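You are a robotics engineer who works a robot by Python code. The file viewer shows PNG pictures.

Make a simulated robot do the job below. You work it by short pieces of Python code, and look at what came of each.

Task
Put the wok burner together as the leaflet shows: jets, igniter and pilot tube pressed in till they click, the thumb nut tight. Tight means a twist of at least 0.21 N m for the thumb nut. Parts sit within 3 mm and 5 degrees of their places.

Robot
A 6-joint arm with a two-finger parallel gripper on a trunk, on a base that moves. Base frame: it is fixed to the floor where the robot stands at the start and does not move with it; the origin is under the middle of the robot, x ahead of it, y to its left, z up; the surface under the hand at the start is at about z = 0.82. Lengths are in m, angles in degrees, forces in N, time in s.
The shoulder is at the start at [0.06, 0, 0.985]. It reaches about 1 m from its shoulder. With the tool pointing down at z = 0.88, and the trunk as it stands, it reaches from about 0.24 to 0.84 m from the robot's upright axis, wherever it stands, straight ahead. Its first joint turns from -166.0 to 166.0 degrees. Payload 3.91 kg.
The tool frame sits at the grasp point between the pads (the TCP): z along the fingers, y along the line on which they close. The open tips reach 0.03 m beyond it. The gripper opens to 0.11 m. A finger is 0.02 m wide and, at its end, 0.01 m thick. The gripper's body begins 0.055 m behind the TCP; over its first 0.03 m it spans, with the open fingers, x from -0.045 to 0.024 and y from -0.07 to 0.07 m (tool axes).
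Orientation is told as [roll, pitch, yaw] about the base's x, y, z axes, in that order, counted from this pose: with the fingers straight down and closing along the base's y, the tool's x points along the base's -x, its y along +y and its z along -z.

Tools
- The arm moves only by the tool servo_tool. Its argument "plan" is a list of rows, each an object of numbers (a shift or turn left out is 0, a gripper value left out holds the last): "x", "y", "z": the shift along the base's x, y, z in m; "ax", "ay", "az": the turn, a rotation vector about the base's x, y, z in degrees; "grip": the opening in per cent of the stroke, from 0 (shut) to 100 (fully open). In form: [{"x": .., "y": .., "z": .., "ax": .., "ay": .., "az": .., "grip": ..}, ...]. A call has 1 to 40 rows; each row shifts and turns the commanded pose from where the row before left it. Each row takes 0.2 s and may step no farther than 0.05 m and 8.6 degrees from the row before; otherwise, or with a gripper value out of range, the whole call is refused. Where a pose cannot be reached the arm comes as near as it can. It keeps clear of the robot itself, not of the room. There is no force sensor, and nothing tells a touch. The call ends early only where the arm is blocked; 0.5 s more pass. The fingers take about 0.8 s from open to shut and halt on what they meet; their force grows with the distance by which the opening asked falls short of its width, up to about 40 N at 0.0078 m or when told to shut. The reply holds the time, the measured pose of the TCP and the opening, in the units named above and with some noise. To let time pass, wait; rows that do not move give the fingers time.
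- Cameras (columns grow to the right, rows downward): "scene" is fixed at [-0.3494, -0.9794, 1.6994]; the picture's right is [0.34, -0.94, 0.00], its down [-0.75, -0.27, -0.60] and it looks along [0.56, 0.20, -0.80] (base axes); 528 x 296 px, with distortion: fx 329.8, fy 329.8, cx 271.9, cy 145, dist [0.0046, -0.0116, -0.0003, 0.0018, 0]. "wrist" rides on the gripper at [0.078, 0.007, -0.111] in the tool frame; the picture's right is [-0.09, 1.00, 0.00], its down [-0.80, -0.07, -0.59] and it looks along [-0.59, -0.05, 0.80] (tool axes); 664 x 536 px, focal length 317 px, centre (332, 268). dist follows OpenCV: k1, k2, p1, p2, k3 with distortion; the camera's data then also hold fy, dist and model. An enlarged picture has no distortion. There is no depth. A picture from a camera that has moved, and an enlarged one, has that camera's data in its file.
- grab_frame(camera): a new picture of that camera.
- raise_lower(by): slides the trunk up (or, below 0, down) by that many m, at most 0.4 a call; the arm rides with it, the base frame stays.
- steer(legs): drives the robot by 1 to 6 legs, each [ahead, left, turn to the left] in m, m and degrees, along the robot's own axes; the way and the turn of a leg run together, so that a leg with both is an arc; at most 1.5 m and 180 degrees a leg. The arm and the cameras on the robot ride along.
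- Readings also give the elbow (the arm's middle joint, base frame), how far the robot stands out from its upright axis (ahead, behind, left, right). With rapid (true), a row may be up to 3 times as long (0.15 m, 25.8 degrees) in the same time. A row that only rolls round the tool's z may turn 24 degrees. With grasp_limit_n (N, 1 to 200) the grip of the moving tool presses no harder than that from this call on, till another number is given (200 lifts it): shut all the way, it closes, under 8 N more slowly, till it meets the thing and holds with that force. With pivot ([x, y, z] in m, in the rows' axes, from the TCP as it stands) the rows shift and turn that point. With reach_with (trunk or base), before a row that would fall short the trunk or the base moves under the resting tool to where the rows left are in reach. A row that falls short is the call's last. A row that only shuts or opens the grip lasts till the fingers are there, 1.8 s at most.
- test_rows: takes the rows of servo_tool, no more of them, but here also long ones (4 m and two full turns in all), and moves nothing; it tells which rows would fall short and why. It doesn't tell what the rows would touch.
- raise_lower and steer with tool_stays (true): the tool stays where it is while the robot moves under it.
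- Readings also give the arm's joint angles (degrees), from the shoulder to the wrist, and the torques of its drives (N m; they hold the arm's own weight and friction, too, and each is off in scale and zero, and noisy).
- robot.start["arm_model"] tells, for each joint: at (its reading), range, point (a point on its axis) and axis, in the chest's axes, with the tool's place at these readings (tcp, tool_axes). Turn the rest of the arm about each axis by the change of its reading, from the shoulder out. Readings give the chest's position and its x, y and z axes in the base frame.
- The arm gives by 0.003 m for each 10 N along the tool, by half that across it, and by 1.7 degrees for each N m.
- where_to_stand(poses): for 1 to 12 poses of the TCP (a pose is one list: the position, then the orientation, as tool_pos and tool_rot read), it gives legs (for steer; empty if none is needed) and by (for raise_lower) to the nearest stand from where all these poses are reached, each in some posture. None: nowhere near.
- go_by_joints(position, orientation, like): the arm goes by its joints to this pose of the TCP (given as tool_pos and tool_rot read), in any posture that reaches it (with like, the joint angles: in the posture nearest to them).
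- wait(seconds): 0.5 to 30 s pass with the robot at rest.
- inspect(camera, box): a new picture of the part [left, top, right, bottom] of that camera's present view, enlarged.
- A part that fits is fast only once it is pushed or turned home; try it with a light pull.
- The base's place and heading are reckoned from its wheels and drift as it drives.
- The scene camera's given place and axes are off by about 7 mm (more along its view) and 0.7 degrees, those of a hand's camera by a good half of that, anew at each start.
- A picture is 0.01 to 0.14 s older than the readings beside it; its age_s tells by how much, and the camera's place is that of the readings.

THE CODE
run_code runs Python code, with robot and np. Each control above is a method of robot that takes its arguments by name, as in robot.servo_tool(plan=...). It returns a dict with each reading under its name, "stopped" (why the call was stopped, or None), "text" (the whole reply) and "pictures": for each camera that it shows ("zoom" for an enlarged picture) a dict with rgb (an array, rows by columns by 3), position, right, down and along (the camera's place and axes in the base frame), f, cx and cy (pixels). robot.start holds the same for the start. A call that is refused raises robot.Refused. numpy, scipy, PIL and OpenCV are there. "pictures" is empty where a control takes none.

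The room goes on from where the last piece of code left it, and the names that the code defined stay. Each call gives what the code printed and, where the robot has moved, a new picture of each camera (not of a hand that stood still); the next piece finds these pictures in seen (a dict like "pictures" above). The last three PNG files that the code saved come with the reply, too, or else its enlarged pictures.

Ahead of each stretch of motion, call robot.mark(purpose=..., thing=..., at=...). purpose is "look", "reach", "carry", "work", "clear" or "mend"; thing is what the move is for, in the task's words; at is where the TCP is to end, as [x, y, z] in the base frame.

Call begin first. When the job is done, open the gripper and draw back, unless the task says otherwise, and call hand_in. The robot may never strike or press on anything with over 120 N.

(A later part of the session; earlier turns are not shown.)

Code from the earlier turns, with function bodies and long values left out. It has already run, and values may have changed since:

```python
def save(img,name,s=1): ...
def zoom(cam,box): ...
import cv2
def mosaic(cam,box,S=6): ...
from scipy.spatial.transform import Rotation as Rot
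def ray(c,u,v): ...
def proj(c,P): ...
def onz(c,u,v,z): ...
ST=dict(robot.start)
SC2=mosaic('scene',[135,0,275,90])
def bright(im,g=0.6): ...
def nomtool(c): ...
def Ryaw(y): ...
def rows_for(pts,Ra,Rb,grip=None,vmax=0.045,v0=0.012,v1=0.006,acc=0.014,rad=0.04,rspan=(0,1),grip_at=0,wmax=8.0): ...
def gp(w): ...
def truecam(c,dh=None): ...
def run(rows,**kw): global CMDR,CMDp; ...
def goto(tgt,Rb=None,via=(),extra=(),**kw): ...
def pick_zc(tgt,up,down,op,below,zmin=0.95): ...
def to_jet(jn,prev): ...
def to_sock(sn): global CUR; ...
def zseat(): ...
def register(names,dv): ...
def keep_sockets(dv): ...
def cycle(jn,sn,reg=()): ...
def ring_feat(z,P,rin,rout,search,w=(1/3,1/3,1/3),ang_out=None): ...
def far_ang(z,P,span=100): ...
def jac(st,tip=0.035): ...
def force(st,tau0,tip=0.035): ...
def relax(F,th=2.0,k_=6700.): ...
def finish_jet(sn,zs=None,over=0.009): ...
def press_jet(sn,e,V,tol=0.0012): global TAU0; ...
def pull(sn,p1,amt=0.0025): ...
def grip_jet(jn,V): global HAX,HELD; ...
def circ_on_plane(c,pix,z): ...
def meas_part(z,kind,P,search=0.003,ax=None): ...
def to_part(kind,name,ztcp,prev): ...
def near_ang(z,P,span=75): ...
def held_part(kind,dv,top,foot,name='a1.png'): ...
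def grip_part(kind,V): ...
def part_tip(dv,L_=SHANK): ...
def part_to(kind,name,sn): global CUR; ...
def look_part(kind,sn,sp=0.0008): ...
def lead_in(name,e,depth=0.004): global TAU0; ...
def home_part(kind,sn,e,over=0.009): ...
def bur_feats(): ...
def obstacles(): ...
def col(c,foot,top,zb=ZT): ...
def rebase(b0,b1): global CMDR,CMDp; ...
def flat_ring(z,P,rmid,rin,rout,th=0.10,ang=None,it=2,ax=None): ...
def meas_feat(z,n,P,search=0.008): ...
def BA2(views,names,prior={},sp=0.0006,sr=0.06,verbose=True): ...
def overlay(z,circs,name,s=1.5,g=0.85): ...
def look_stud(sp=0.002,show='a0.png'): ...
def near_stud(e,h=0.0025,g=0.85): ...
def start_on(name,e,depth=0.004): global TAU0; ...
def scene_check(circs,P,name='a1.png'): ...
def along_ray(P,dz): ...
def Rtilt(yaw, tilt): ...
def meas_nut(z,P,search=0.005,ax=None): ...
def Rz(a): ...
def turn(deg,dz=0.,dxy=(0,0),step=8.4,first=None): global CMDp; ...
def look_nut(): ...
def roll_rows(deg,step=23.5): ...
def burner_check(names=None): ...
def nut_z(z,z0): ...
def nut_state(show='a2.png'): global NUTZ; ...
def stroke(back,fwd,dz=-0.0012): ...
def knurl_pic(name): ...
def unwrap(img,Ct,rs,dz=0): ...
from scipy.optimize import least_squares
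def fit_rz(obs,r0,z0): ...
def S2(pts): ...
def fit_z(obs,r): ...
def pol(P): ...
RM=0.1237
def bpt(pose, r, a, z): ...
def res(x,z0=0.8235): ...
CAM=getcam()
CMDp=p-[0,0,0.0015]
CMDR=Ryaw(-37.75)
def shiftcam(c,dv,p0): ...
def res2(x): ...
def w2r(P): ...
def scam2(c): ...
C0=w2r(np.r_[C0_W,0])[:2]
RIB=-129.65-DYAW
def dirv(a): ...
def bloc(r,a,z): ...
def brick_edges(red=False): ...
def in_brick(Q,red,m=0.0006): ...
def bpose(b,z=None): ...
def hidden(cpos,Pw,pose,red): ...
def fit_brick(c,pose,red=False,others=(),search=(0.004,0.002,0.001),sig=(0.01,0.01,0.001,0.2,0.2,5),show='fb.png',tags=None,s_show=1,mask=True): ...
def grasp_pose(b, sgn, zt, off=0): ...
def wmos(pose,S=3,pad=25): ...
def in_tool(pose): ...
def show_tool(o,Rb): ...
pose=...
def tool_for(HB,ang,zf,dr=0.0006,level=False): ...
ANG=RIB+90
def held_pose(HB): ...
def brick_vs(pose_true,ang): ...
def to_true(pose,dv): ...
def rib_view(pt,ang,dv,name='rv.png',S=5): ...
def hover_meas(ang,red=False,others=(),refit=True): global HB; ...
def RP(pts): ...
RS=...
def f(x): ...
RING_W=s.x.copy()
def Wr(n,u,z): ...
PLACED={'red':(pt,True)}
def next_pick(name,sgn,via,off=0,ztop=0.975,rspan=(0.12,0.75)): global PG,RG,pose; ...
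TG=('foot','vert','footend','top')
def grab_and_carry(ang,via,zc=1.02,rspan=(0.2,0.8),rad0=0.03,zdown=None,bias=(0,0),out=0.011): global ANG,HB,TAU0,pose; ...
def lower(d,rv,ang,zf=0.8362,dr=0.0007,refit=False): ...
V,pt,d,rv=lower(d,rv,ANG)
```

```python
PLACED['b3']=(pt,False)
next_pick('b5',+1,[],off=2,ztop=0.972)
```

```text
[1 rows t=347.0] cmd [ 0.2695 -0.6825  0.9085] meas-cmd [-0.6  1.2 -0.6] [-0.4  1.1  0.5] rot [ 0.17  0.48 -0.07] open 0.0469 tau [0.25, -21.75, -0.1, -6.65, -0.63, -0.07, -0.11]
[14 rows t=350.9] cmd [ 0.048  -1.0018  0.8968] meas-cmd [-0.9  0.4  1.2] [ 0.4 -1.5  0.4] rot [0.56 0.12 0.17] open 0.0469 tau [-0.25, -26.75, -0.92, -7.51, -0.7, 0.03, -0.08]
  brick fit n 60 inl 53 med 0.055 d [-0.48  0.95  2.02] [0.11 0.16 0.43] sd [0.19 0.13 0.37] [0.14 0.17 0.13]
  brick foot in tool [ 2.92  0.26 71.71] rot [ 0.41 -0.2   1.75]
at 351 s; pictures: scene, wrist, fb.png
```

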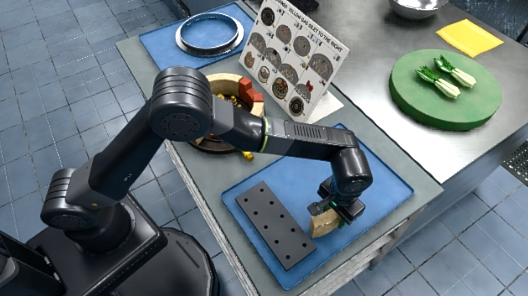

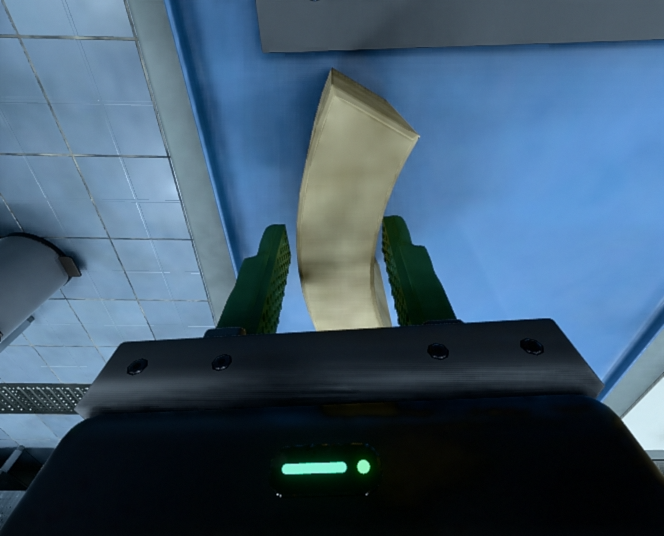

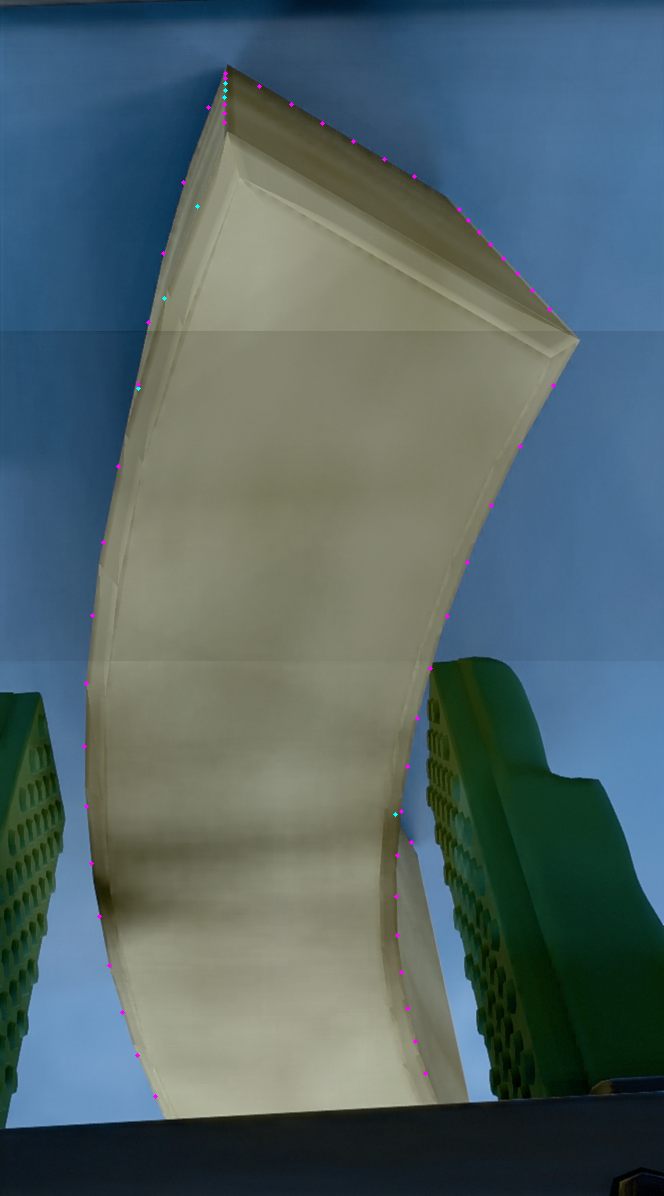

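```python
run([dict(grip=0)]);ANG=RIB-30
pose=fit_brick(wmos(pose,4,15),pose,sig=(0.01,0.01,0.002,0.3,0.3,5),tags=TG,search=(0.002,0.001,0.0007),show=None);HB=in_tool(pose);show_tool(*HB)
PH,RH=tool_for(HB,ANG,0.8585,dr=0.0018);PH=PH-[-0.0003,0.0013,0.0005]
via=[np.array([*CMDp[:2],0.957]),np.array([*PH[:2],0.955])+0.085*dirv(ANG)]
rows=rows_for([CMDp,*via,PH],CMDR,RH,rad=[0.03,0.05],rspan=(0.1,0.65),v0=0.008,v1=0.004,acc=0.008);print(robot.test_rows(plan=rows)['text'])
robot.mark(purpose='carry',thing='cream brick',at=[float(v) for v in tool_for(HB,ANG,0.837)[0]])
run(rows);TAU0=np.array(ST['joint torques'])
V,pt,d,rv=hover_meas(ANG,refit=False)
```

```text
[1 rows t=351.8] cmd [ 0.048  -1.0018  0.8968] meas-cmd [-0.8 -0.1  0.3] [ 0.8 -1.4  0. ] rot [0.22 0.01 0.21] open 0.033 tau [0.63, -26.95, -0.64, -6.82, -0.83, 0.5, -0.06]
  brick fit n 46 inl 42 med 0.087 d [-0.51 -1.09 -0.12] [ 0.27 -0.12 -0.16] sd [0.34 0.25 0.48] [0.24 0.22 0.27]
  brick foot in tool [ 3.5  -0.26 70.9 ] rot [-0.11  0.1   1.95]
every row is in reach
[17 rows t=355.8] cmd [ 0.1767 -0.6072  0.9289] meas-cmd [ 0.5 -0.1  0.1] [0.9 0.1 1.4] rot [0.23 0.08 0.46] open 0.033 tau [0.42, -17.9, -0.69, -7.65, -0.79, 0.02, -0.11]
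jS1 True [-0.87 -2.14  0.  ] [2.07] | jS2 True [-0.88 -2.36  0.  ] [2.08] | jS3 True [-1.1  -2.58  0.  ] [2.09] | jS6 False [-4.2  -3.05  0.  ] [1.99] | jS7 True [-1.27 -2.05  0.  ] [2.08] | jS8 True [-1.03 -2.02  0.  ] [2.07] | pilotS True [-0.7  -2.23  0.  ] [6.28] | 
  pnp n 6 [0.41 2.39 0.68] [ 0.08 -0.04  0.  ] rms mm 0.013
  brick vs place: out 0.3 ccw -0.9 foot z 0.8588 rot(rad,tan,z) [-0.41  0.18  0.46]
at 356 s; pictures: scene, wrist, a0.png, rv.png
```

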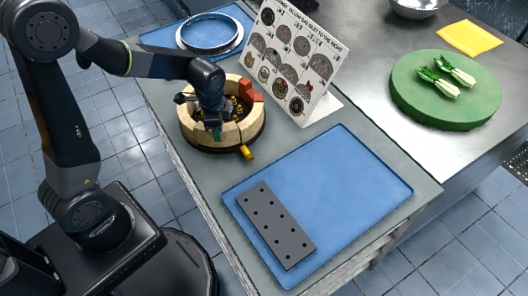

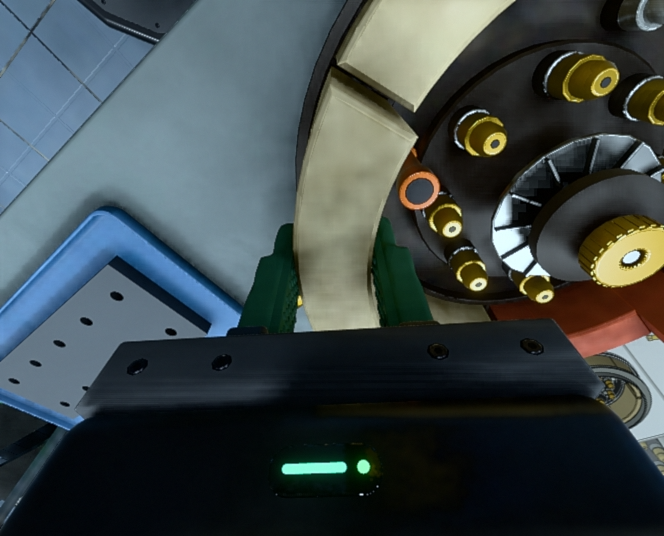

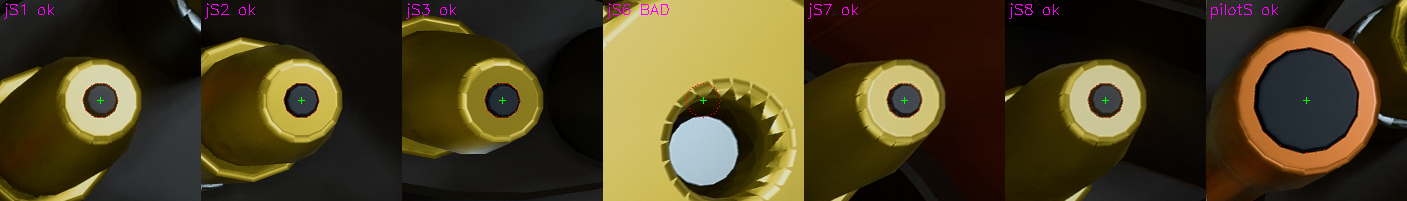

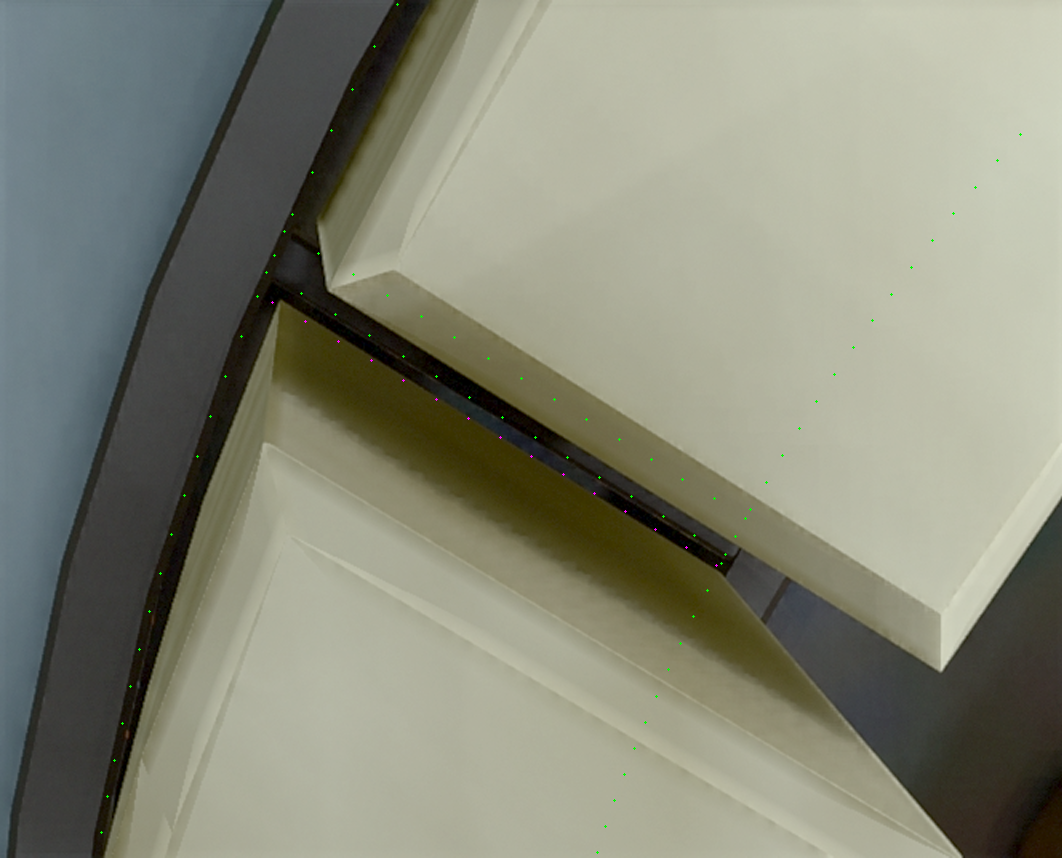

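```python
ps=held_pose(HB);ps=fit_brick(wmos(ps,4,15),ps,sig=(0.003,0.003,0.001,0.2,0.2,1),tags=TG,search=(0.0008,0.0007),show=None);show_tool(*in_tool(ps))
d2,rv2=brick_vs(to_true(ps,V['dv']),ANG)
assert np.abs(d2-d)[:2].max()<0.0012
HB=in_tool(ps)
V,pt,d,rv=lower(d2,rv2,ANG,dr=0.0005)
```

```text
brick fit n 46 inl 40 med 0.117 d [0.06 0.11 0.1 ] [-0.01 -0.03  0.04] sd [0.26 0.15 0.43] [0.16 0.16 0.23]
  brick foot in tool [ 3.58 -0.16 70.8 ] rot [-0.13  0.09  1.9 ]
  brick vs place: out 0.21 ccw -0.98 foot z 0.8589 rot(rad,tan,z) [-0.39  0.2   0.5 ]
[7 rows t=357.4] cmd [ 0.1768 -0.6082  0.9062] meas-cmd [ 0.8 -1.4  2.1] [ 0.1 -0.3  3.3] rot [0.12 0.06 0.43] open 0.033 tau [-0.3, -16.32, -0.32, -5.73, -0.7, 0.19, -0.09]
force [ 0.8 -0.2  4.3]
jS1 True [-0.9  -2.87  0.  ] [2.08] | jS2 True [-0.92 -3.11  0.  ] [2.08] | jS8 True [-0.97 -2.85  0.  ] [2.08] | pilotS True [-0.79 -2.89  0.  ] [6.28] | 
  pnp n 4 [0.51 3.11 0.6 ] [0.11 0.03 0.02] rms mm 0.013
  brick vs place: out 0.31 ccw 0.81 foot z 0.8381 rot(rad,tan,z) [-0.33  0.13 -0.01]
at 357 s; pictures: scene, wrist, a0.png, rv.png, fb.png
```

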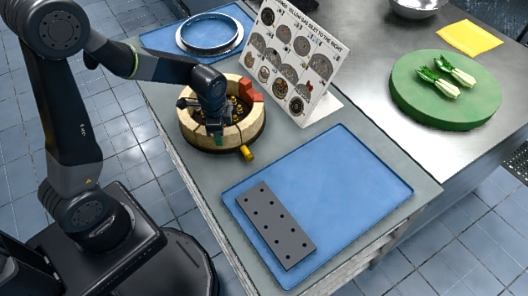

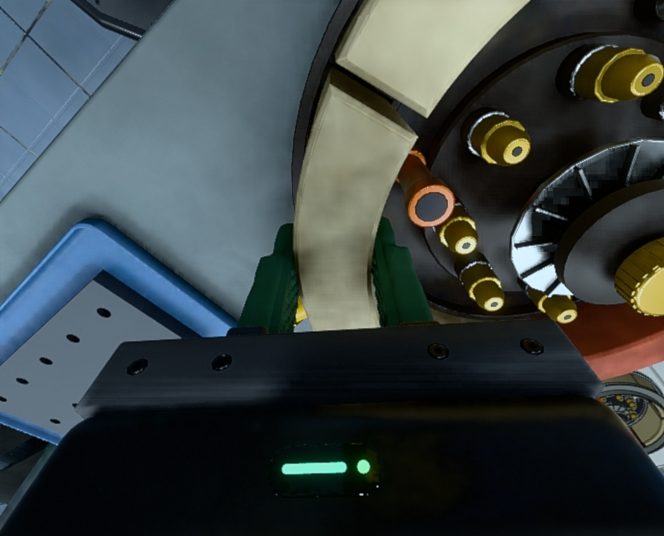

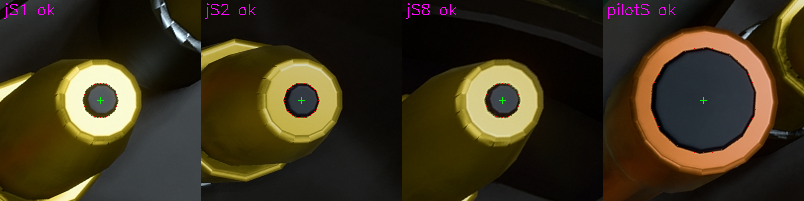

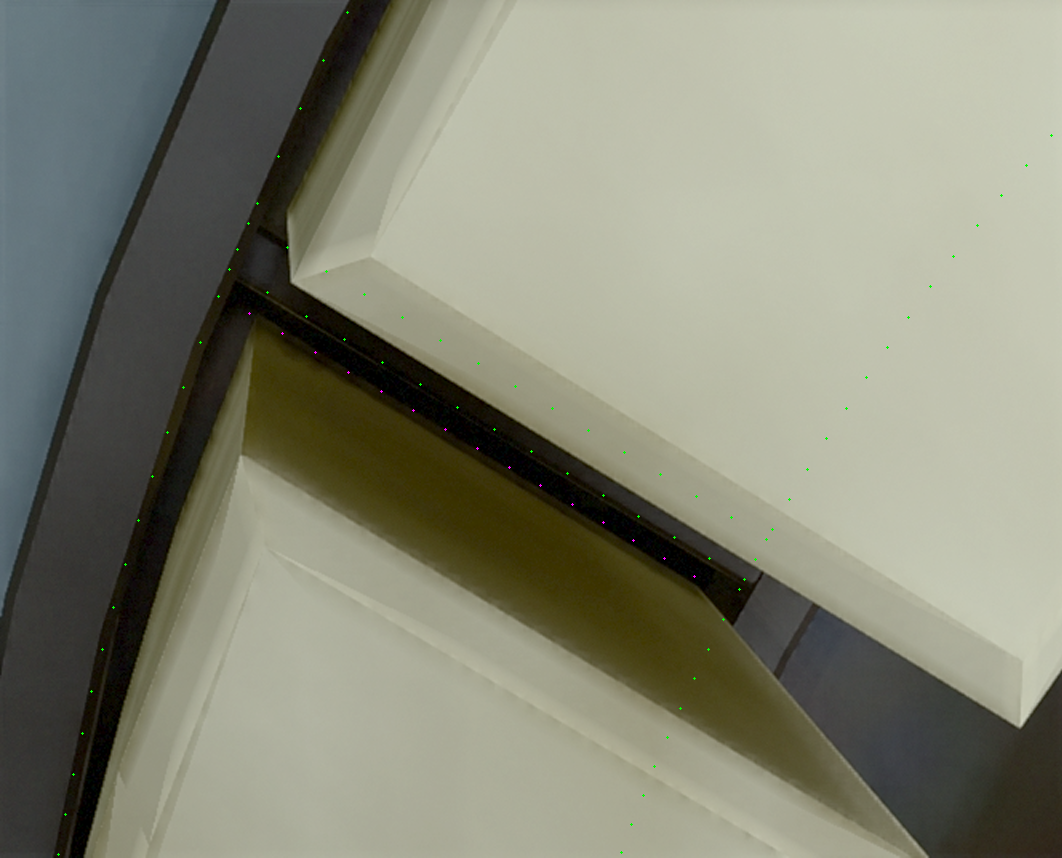

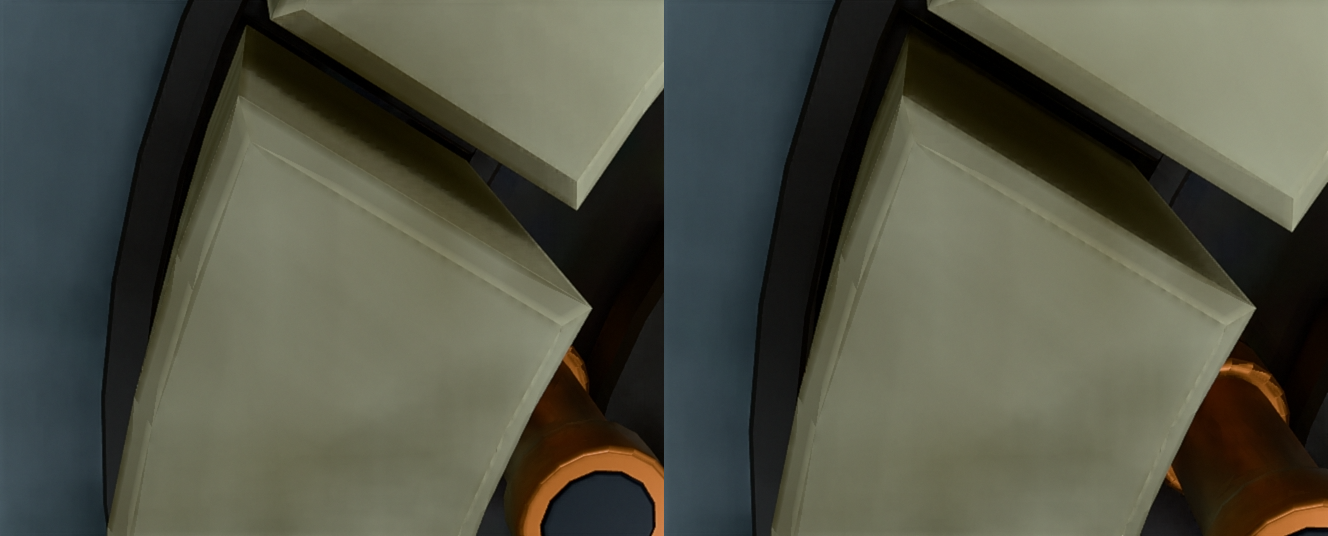

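```python
PLACED['b5']=(pt,False)
RC=w2r(np.r_[RING_W[:2],0]);GA=184.0;RG=Ryaw(GA-270)
PG=RC+0.1234*dirv(GA)+[0,0,0.868]+RG[:,0]*0.0008;print(RC,PG)
rows=rows_for([CMDp,np.array([*CMDp[:2],0.985]),np.array([*PG[:2],0.97]),PG+[0,0,0.035]],CMDR,RG,rad=[0.025,0.05],rspan=(0.12,0.8),grip=gp(0.028),grip_at=0.3)
print(robot.test_rows(plan=rows+[dict(z=-0.036)])['text']);print(robot.test_rows(plan=rows+[dict(z=0.045),dict(z=0.045)])['text'])
robot.mark(purpose='clear',thing='cream brick',at=[float(CMDp[0]),float(CMDp[1]),0.985])
run([dict(grip=gp(0.045))])
robot.mark(purpose='reach',thing='steel ring',at=[float(v) for v in PG])
run(rows)
WR=truecam(mosaic('wrist',[0,0,664,350],2));save(bright(WR['rgb'],0.9),'wr.png')
```

```text
[ 0.7074 -0.3046  0.    ] [ 0.5843 -0.3124  0.868 ]
every row is in reach
every row is in reach
[1 rows t=359.0] cmd [ 0.1768 -0.6082  0.9062] meas-cmd [ 0.7  0.1 -0.3] [-0.3 -1.   0.8] rot [ 0.24  0.13 -0.07] open 0.045 tau [0.2, -16.05, -0.43, -5.67, -0.46, 0.04, -0.11]
[17 rows t=363.4] cmd [ 0.5843 -0.3124  0.903 ] meas-cmd [-0.1 -0.4  1.8] [ 0.7 -0.1  2.1] rot [0.06 0.04 0.18] open 0.0275 tau [0.27, -32.1, -0.44, -8.7, -0.78, -0.04, -0.17]
at 363 s; pictures: scene, wrist, wr.png
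```

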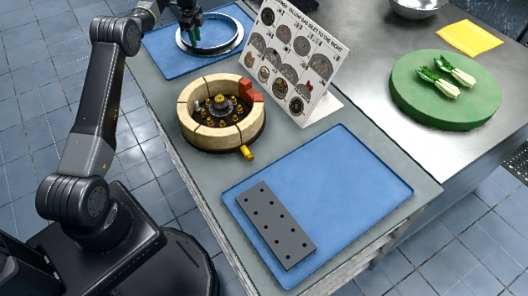

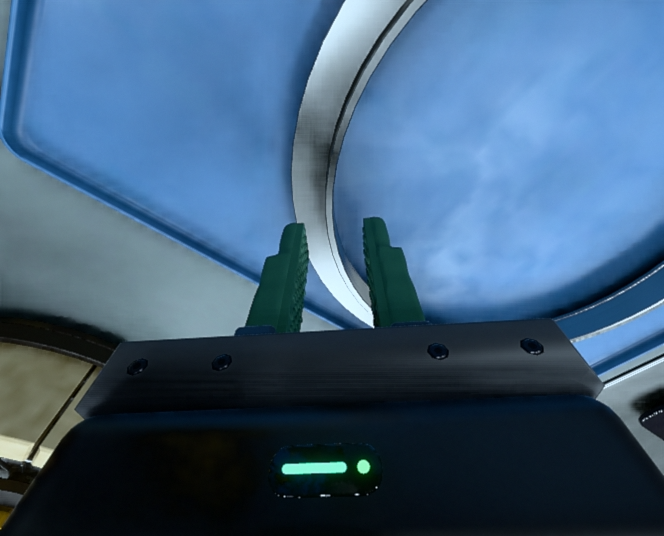

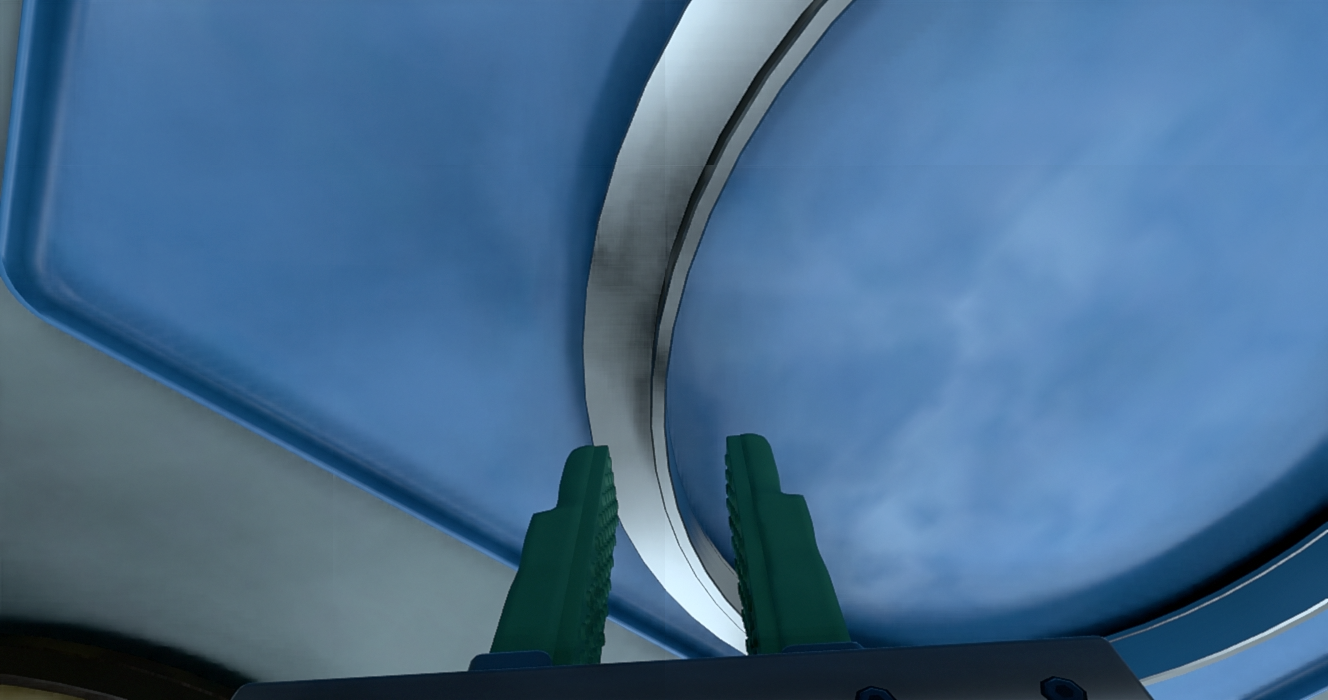

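```python
SM2=scam2(mosaic('scene',[170,65,275,165],6))
ANGS={'red':RIB+90,'b2':RIB+150,'b1':RIB+210,'b4':RIB+270,'b5':RIB-30,'b3':RIB+30}
nomp={k:(np.r_[C0,0.8368]+RM*dirv(a),Rot.from_euler('z',a,degrees=True).as_matrix()) for k,a in ANGS.items()}
im=cv2.resize(bright(SM2['rgb'],0.9),None,fx=2,fy=2,interpolation=cv2.INTER_CUBIC)
for k,ps in nomp.items():
    L,T,tg=brick_edges(k=='red');Pw=ps[0]+L@ps[1].T;ok=np.ones(len(L),bool)
    for m,o in nomp.items(): ok&=~hidden(np.array(SM2['position']),Pw,o,m=='red')
    for (u,v),t in zip(proj(SM2,Pw[ok])*2,np.array(tg)[ok]):
        if t in('top','end','vert'): cv2.circle(im,(int(u),int(v)),1,(255,0,255),-1)
save(im,'sm.png')
RW={'fl':[(690,0),(650,75),(617,155),(597,230),(584,340),(590,430),(640,560),(700,622)],
'ci':[(856,0),(790,80),(740,158),(712,210),(688,280),(668,370),(667,440),(683,520),(720,590),(1150,686),(1240,645),(1328,597)],
'co':[(655,370),(652,430),(665,505),(700,580),(826,0),(765,85),(715,170),(680,250),(1180,681),(1328,605)],
'cf':[(812,0),(755,80),(705,165),(672,255)],'cb':[(1112,640),(1240,580),(1328,532)],'fb':[(1110,636),(1240,575),(1328,527)]}
c2=scam2(SC2)
def f(x):
    cx,cy,ro,zf,rco,rci,zt,zb,dx,dy=x;o=[]
    for k,(r_,z_) in {'fl':(ro,zf),'sk':(ro,0.824),'co':(rco,zt),'ci':(rci,zt),'cf':(rco,zf),'cb':(rci,zf),'fb':(rci,zb)}.items():
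        o+=[(np.linalg.norm(onz(c2,u,v,z_)[:2]-[cx+dx,cy+dy])-r_)/3 for u,v in RS[k]]
        o+=[np.linalg.norm(onz(WR,u,v,z_)[:2]-[cx,cy])-r_ for u,v in RW.get(k,[])]
    return np.array(o)
s=least_squares(f,[*RC[:2],*RING_W[2:],0,0],loss='soft_l1',f_scale=0.0005);print(s.x,(s.fun*1000).round(1));RING=s.x.copy()
z=truecam(zoom('wrist',[498,230,664,364]));cx,cy,ro,zf,rco,rci,zt,zb=RING[:8]
overlay(z,[(np.array([cx,cy,zt]),rco),(np.array([cx,cy,zt]),rci),(np.array([cx,cy,zf]),rci),(np.array([cx,cy,zb]),rci),(np.array([cx,cy,0.824]),0.143,(0,255,0))],'a1.png',1.6,0.6)
```

```text
[ 0.7046 -0.307   0.1463  0.834   0.1254  0.1215  0.8547  0.8318  0.0027  0.0024] [-0.  -0.   0.5 -0.1  0.7  0.5 -0.  -0.  -0.1 -0.  -0.3 -0.4  0.1  1.  -0.2  0.7  0.1 -0.1  0.2 -0.9 -0.1  0.1  0.5 -0.1  0.   0.3 -0.4  0.1  0.  -0.1  0.2
 -0.3 -0.3  0.   3.5 -1.8  0.1 -0.1 -0.2 -0.5 -0.1  0.   0.   0.4 -0.1  0.1 -0.   0.   0.   4.8 -0.1 -1.7 -0.5  0.7 -0.   0.3 -0.   0.3 -0.1 -2.9  1.1 -0.3
  0.1 -2.3  2.1]
at 363 s; pictures: sm.png, a1.png
```

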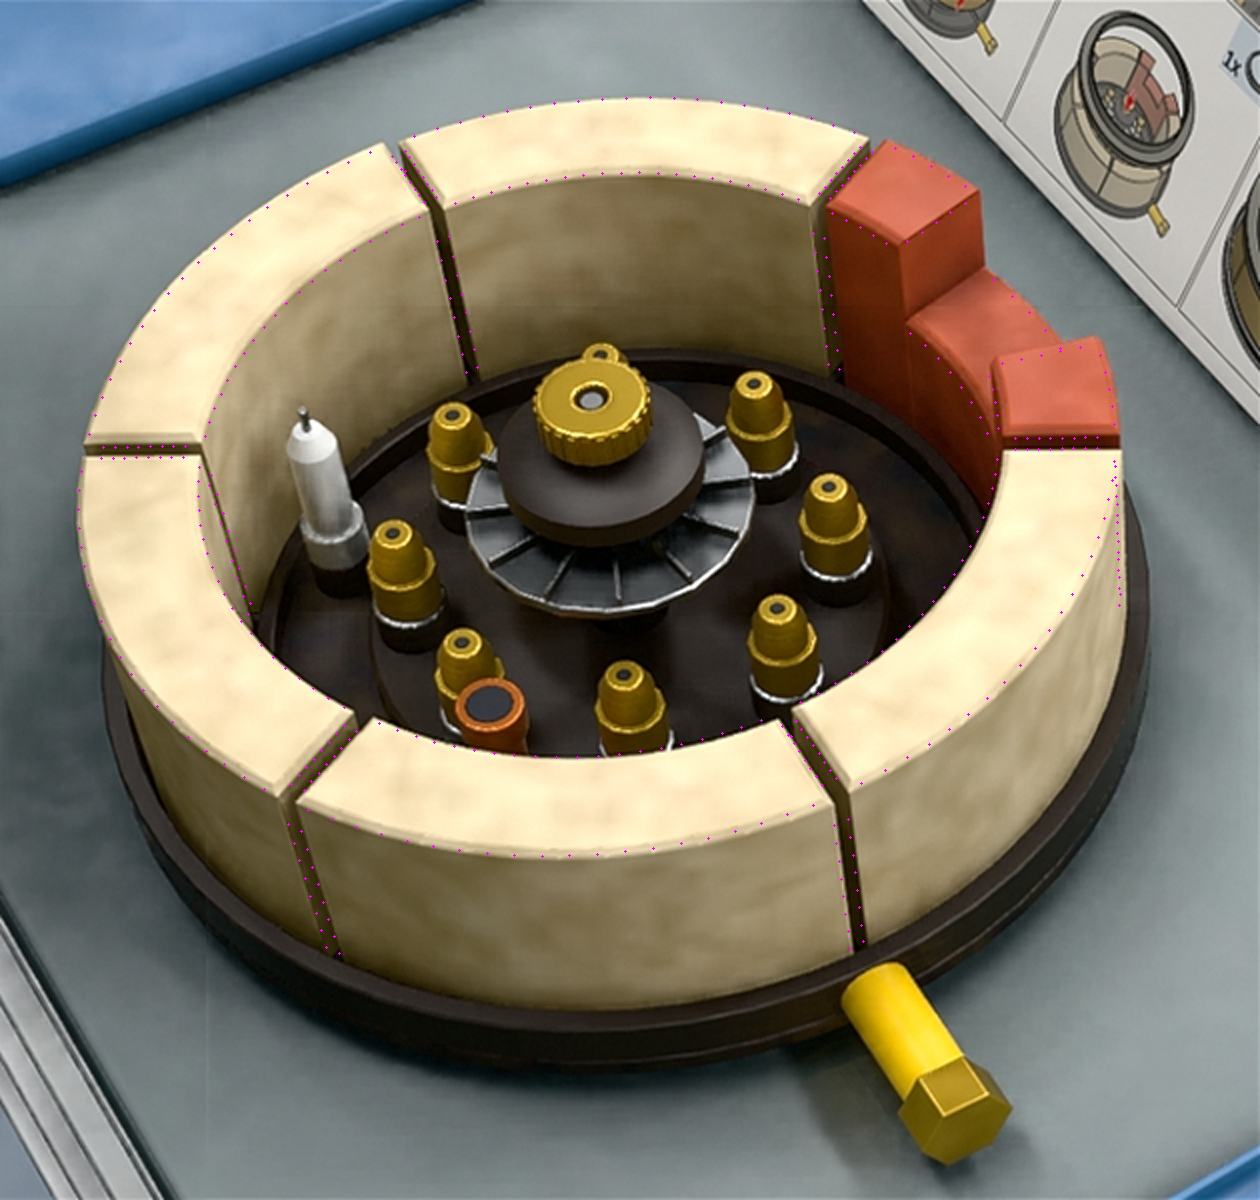

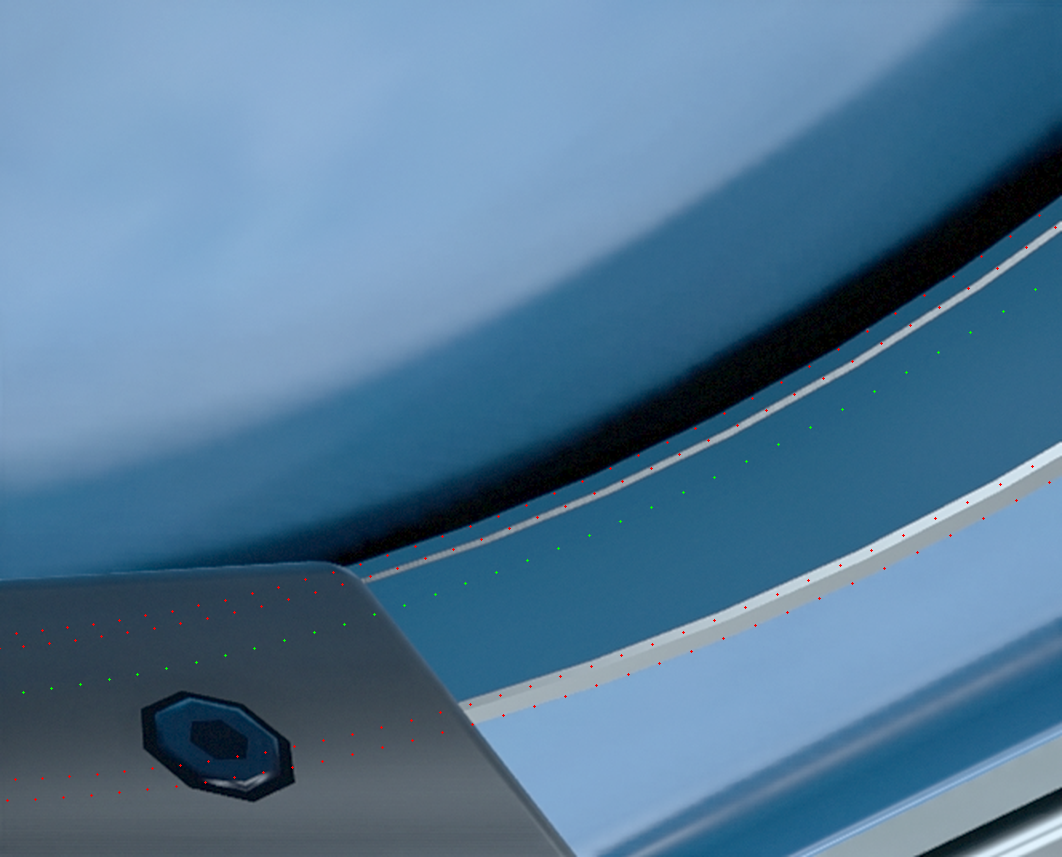

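```python
RC=np.r_[RING[:2],0];PG=RC+0.1234*dirv(GA)+[0,0,0.8672]+RG[:,0]*0.0008
p,R=nomtool(CAM);PG[:2]-=(p-CMDp)[:2]*0.5;print(PG-CMDp)
goto(PG,v0=0.008,v1=0.004,acc=0.004,vmax=0.012)
TAU0=np.array(ST['joint torques'])
run([dict(grip=0)])
print(force(ST,TAU0,0.03).round(1))
WR0=truecam(mosaic('wrist',[250,0,664,350],3));save(bright(WR0['rgb'],0.9),'wr.png');P0,R0=nomtool(CAM)
```

```text
[-0.0027 -0.0023 -0.0358]
[5 rows t=364.6] cmd [ 0.5815 -0.3147  0.8672] meas-cmd [ 1.  -0.8  0.8] [-1.2 -1.8  1.5] rot [-0.03 -0.02  0.15] open 0.0275 tau [0.43, -33.0, -0.64, -8.59, -0.72, -0.15, -0.16]
[1 rows t=365.4] cmd [ 0.5815 -0.3147  0.8672] meas-cmd [-0.4  0.5  1.3] [0.7 0.3 1.8] rot [-0.06  0.05  1.05] open 0.003 tau [1.97, -33.33, -0.8, -8.22, -1.14, 0.1, 0.63]
[ 0.7  2.  -0.4]
at 365 s; pictures: scene, wrist, wr.png
```

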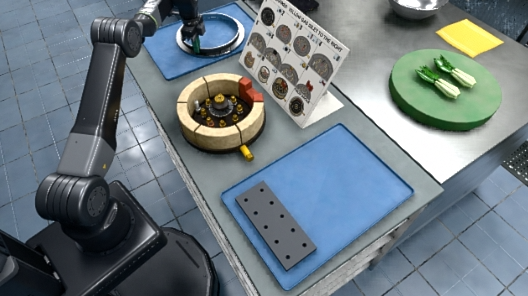

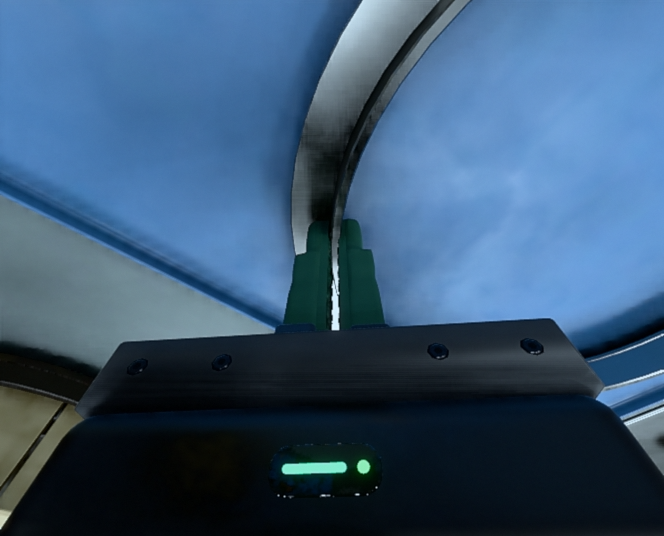

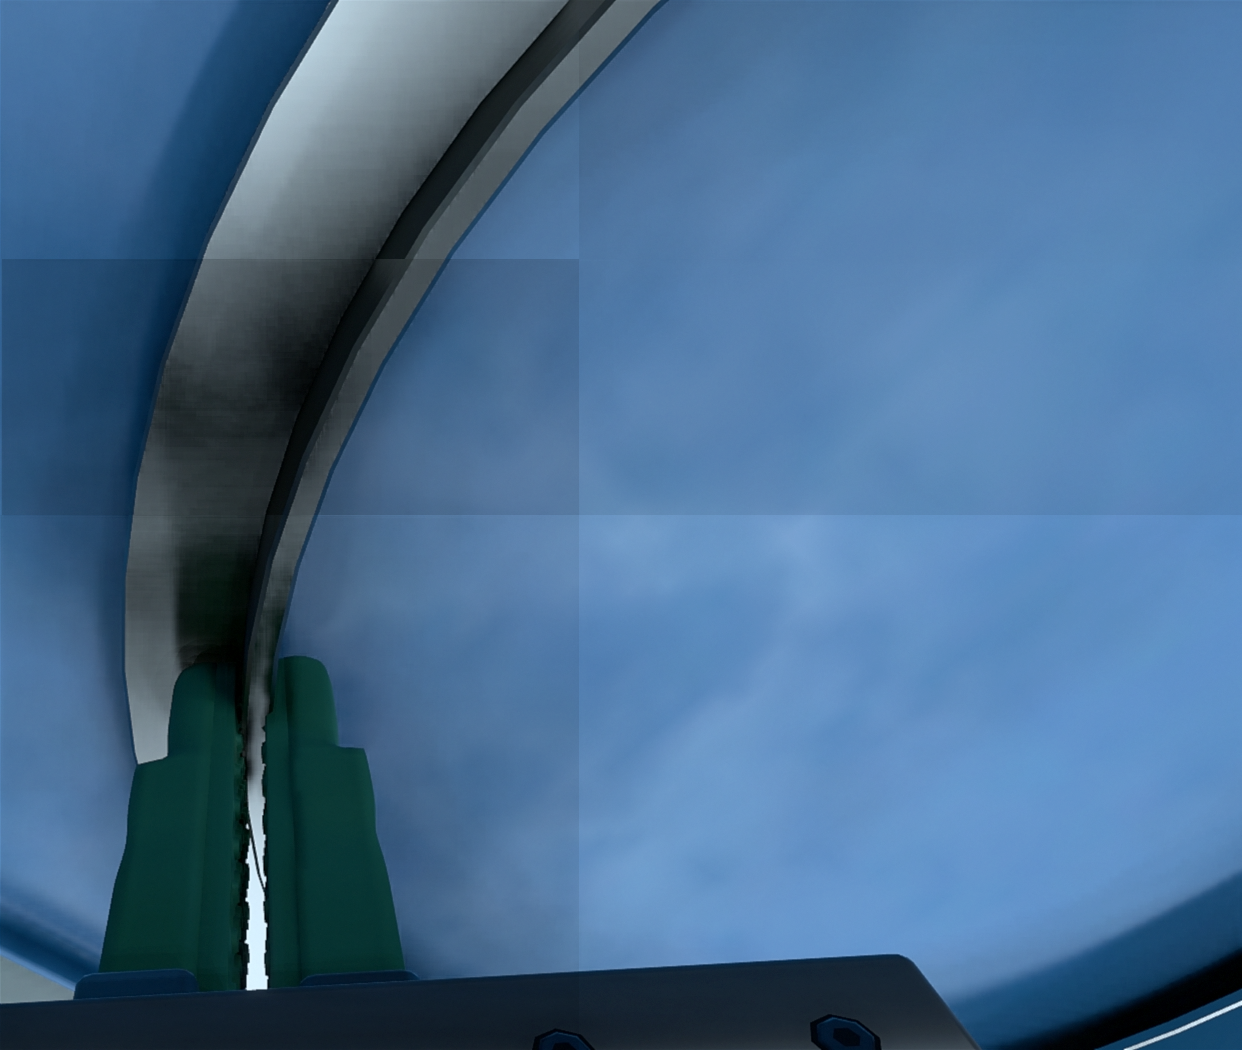

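```python
robot.mark(purpose='carry',thing='steel ring',at=[float(v) for v in np.r_[C0,0.952]+0.1234*dirv(GA)])
goto(CMDp+[0,0,0.04],v0=0.004,v1=0.005,acc=0.003,vmax=0.012)
print(force(ST,TAU0,0.03).round(1),np.array(ST['joint torques'])-TAU0)
WR1=truecam(mosaic('wrist',[250,0,664,350],3));save(bright(WR1['rgb'],0.9),'wr.png')
SR=scam2(mosaic('scene',[165,0,255,65],6));save(cv2.resize(SR['rgb'],None,fx=2.5,fy=2.5,interpolation=cv2.INTER_CUBIC),'sm.png')
```

```text
[6 rows t=367.1] cmd [ 0.5815 -0.3147  0.9072] meas-cmd [-2.6 -0.1  1.1] [-1.7 -0.4  0.3] rot [ 0.14  0.37 -0.11] open 0.0045 tau [0.63, -38.6, -0.64, -12.49, -1.27, -0.64, -0.15]
[-2.3 -0.1 -7.8] [ 0.2  -5.6   0.   -3.9  -0.55 -0.49  0.01]
at 367 s; pictures: scene, wrist, wr.png, sm.png
```

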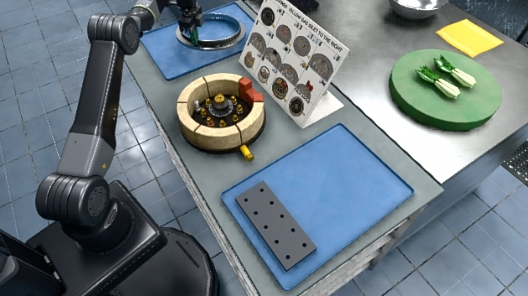

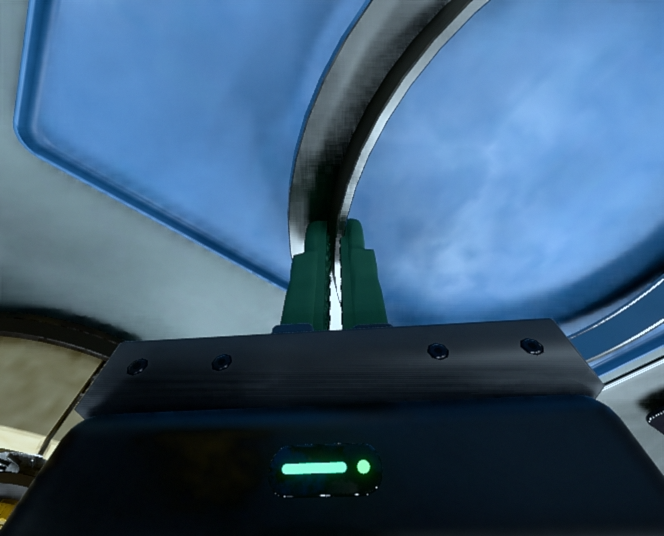

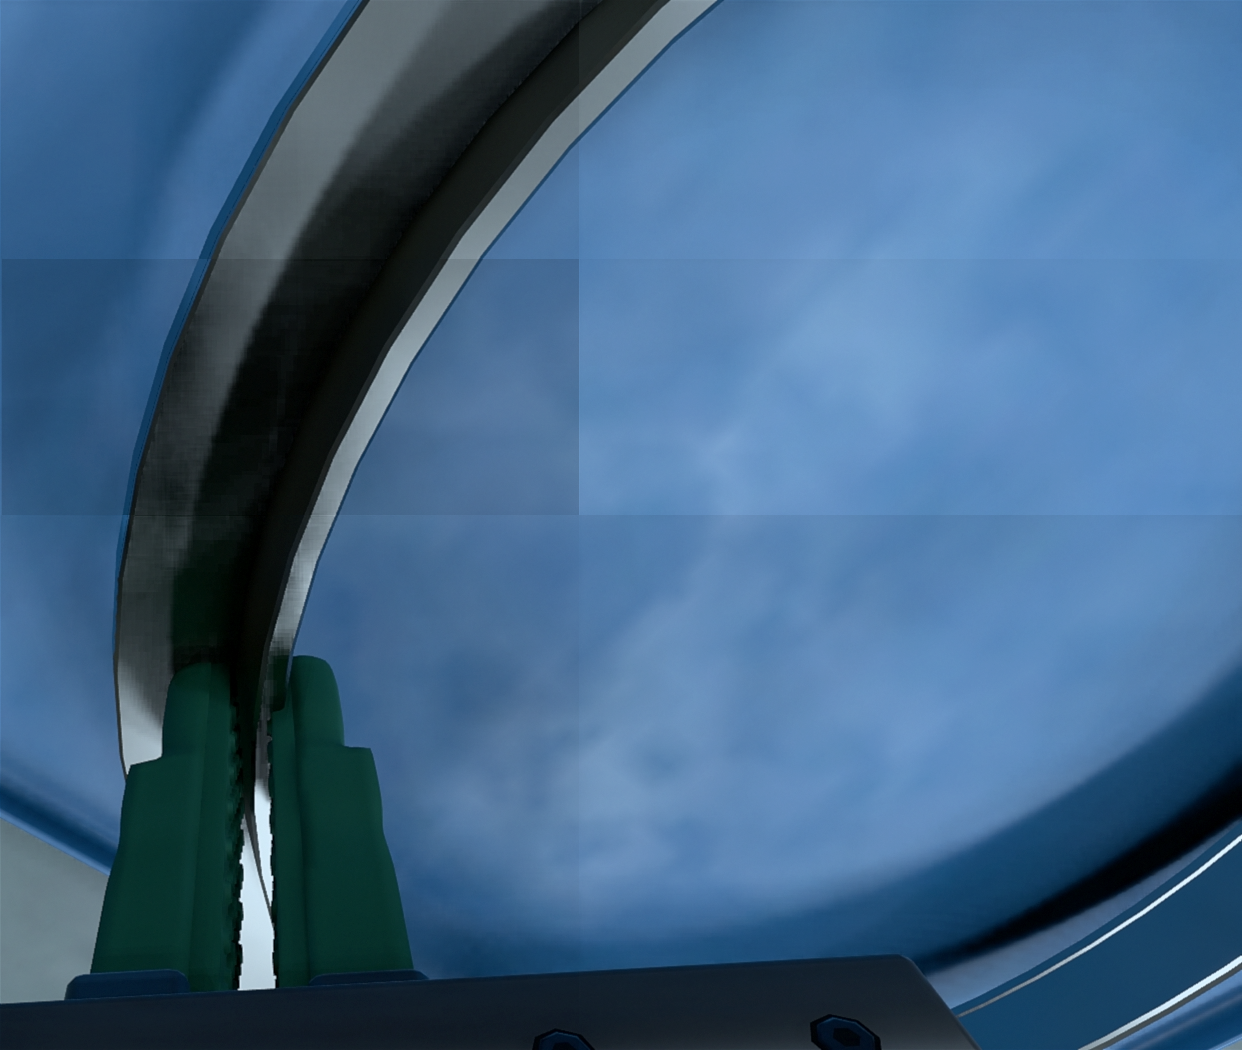

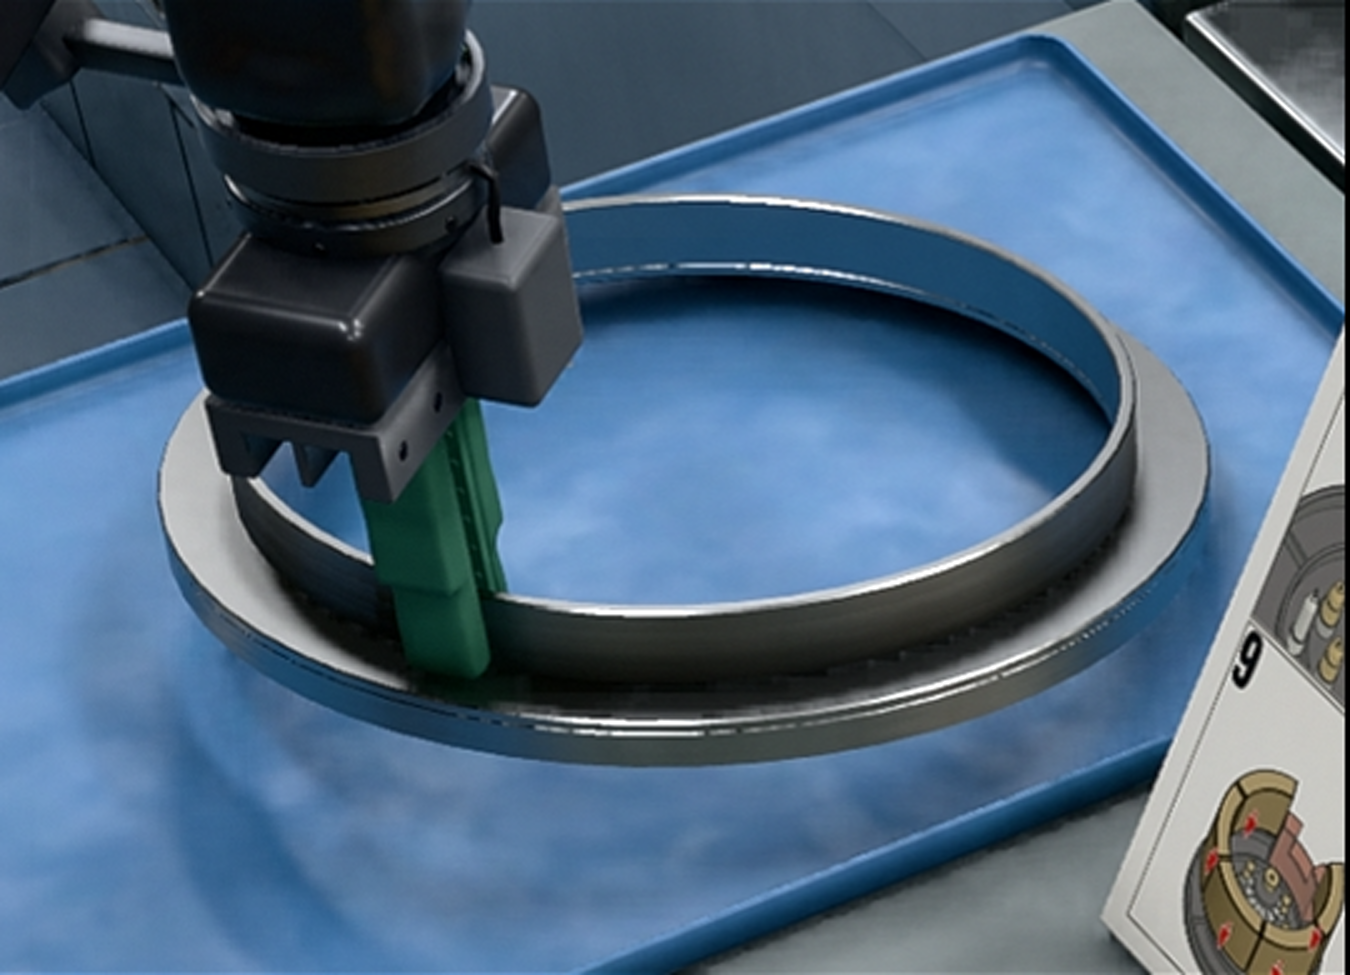

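```python
RO_,RCO,RCI=0.1463,0.1254,0.1215;HF,HT,HBT=0.0105,0.031,0.008   # heights over the skirt's foot
CIRC={'fl':(RO_,HF),'sk':(RO_,0),'co':(RCO,HT),'ci':(RCI,HT),'cf':(RCO,HF),'cb':(RCI,HF),'fb':(RCI,HBT)}
def ring_res(x,obs):
    o=np.array(x[:3]);nz=Rot.from_rotvec([x[3],x[4],0]).apply([0,0,1]);out=[]
    for c,dat,w in obs:
        for k,pts in dat.items():
            r_,h=CIRC[k];Cc=o+h*nz
            for u,v in pts:
                a,dd=ray(c,u,v);t=((Cc-a)@nz)/(dd@nz);Q=a+t*dd;rv_=Q-Cc;rr=np.linalg.norm(rv_)
                tang=np.cross(nz,rv_/rr);m=np.cross(tang,dd);m/=np.linalg.norm(m)
                out.append((rr-r_)*abs(m@rv_/rr)*w)
    return np.array(out)
def ring_fit(obs,x0):
    s=least_squares(ring_res,x0,args=(obs,),loss='soft_l1',f_scale=0.0004,x_scale=[1e-3]*3+[1e-2]*2);x=s.x
    nz=Rot.from_rotvec([x[3],x[4],0]).apply([0,0,1]);tilt=np.degrees(np.arccos(nz[2]))
    print('ring centre',x[:3].round(4),'tilt',round(tilt,2),'low side toward',round(np.degrees(np.arctan2(nz[1],nz[0])),1),'lowest z',round(x[2]-RO_*np.sin(np.radians(tilt)),4),'rms',np.sqrt(np.mean(s.fun**2)).round(5));return x,nz
def sc_(pts,k): return [(u/k,v/k) for u,v in pts]
dS={'fl':sc_([(158,490),(1211,455),(680,731),(400,697),(1000,672),(1160,362)],2.5),'sk':sc_([(680,767),(400,735),(1000,707),(240,655),(1150,612)],2.5),
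'co':sc_([(720,194),(950,224),(1138,385),(650,618),(900,586),(1050,520)],2.5),'ci':sc_([(720,204),(950,235),(1120,385),(650,605),(900,573)],2.5),'cb':sc_([(720,265),(900,287)],2.5)}
dW={'ci':[(722,0),(675,40),(572,148),(486,255),(412,365),(358,465),(318,565),(1100,1045),(1240,957)],'cb':[(965,1014),(1100,938),(1240,838)],'fl':[(365,0),(290,108),(220,235),(170,360),(135,480),(118,620)]}
x,nz=ring_fit([(SR,dS,1)],[0.7046,-0.307,0.845,0,0.14])
x,nz=ring_fit([(WR1,dW,1)],[0.7046,-0.307,0.845,0,0.14])
print(ST['joint angles'])
```

```text
ring centre [ 0.7014 -0.3172  0.8445] tilt 8.19 low side toward 5.1 lowest z 0.8237 rms 0.00066
ring centre [ 0.6978 -0.321   0.8459] tilt 8.62 low side toward 7.2 lowest z 0.824 rms 0.00022
[-36.5, 71.9, 0.0, 18.2, 0.2, 90.1, 97.5]
at 367 s; pictures: none, as the robot has not moved
```

```python
robot.mark(purpose='mend',thing='steel ring',at=[0.571,-0.322,0.856])
goto(CMDp-[0,0,0.0395],v0=0.006,v1=0.003,acc=0.003,vmax=0.012)
run([dict(grip=gp(0.044))])
WR2=truecam(mosaic('wrist',[250,0,664,350],3));save(bright(WR2['rgb'],0.9),'wr.png')
SR=scam2(mosaic('scene',[165,0,255,65],6));save(cv2.resize(SR['rgb'],None,fx=2.5,fy=2.5,interpolation=cv2.INTER_CUBIC),'sm.png')
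```

```text
[6 rows t=368.6] cmd [ 0.5815 -0.3147  0.8677] meas-cmd [-0.3 -1.6  1.2] [-1.1 -1.9  1.1] rot [-0.12 -0.53  0.15] open 0.0024 tau [-0.07, -35.4, 0.11, -10.62, -1.24, -0.54, -0.02]
[1 rows t=369.5] cmd [ 0.5815 -0.3147  0.8677] meas-cmd [-2.  -1.6 -0.8] [-0.9 -1.5 -0.5] rot [ 0.23 -0.23  0.  ] open 0.0444 tau [0.49, -32.64, -0.75, -8.38, -0.68, 0.05, -0.09]
at 370 s; pictures: scene, wrist, wr.png, sm.png
```

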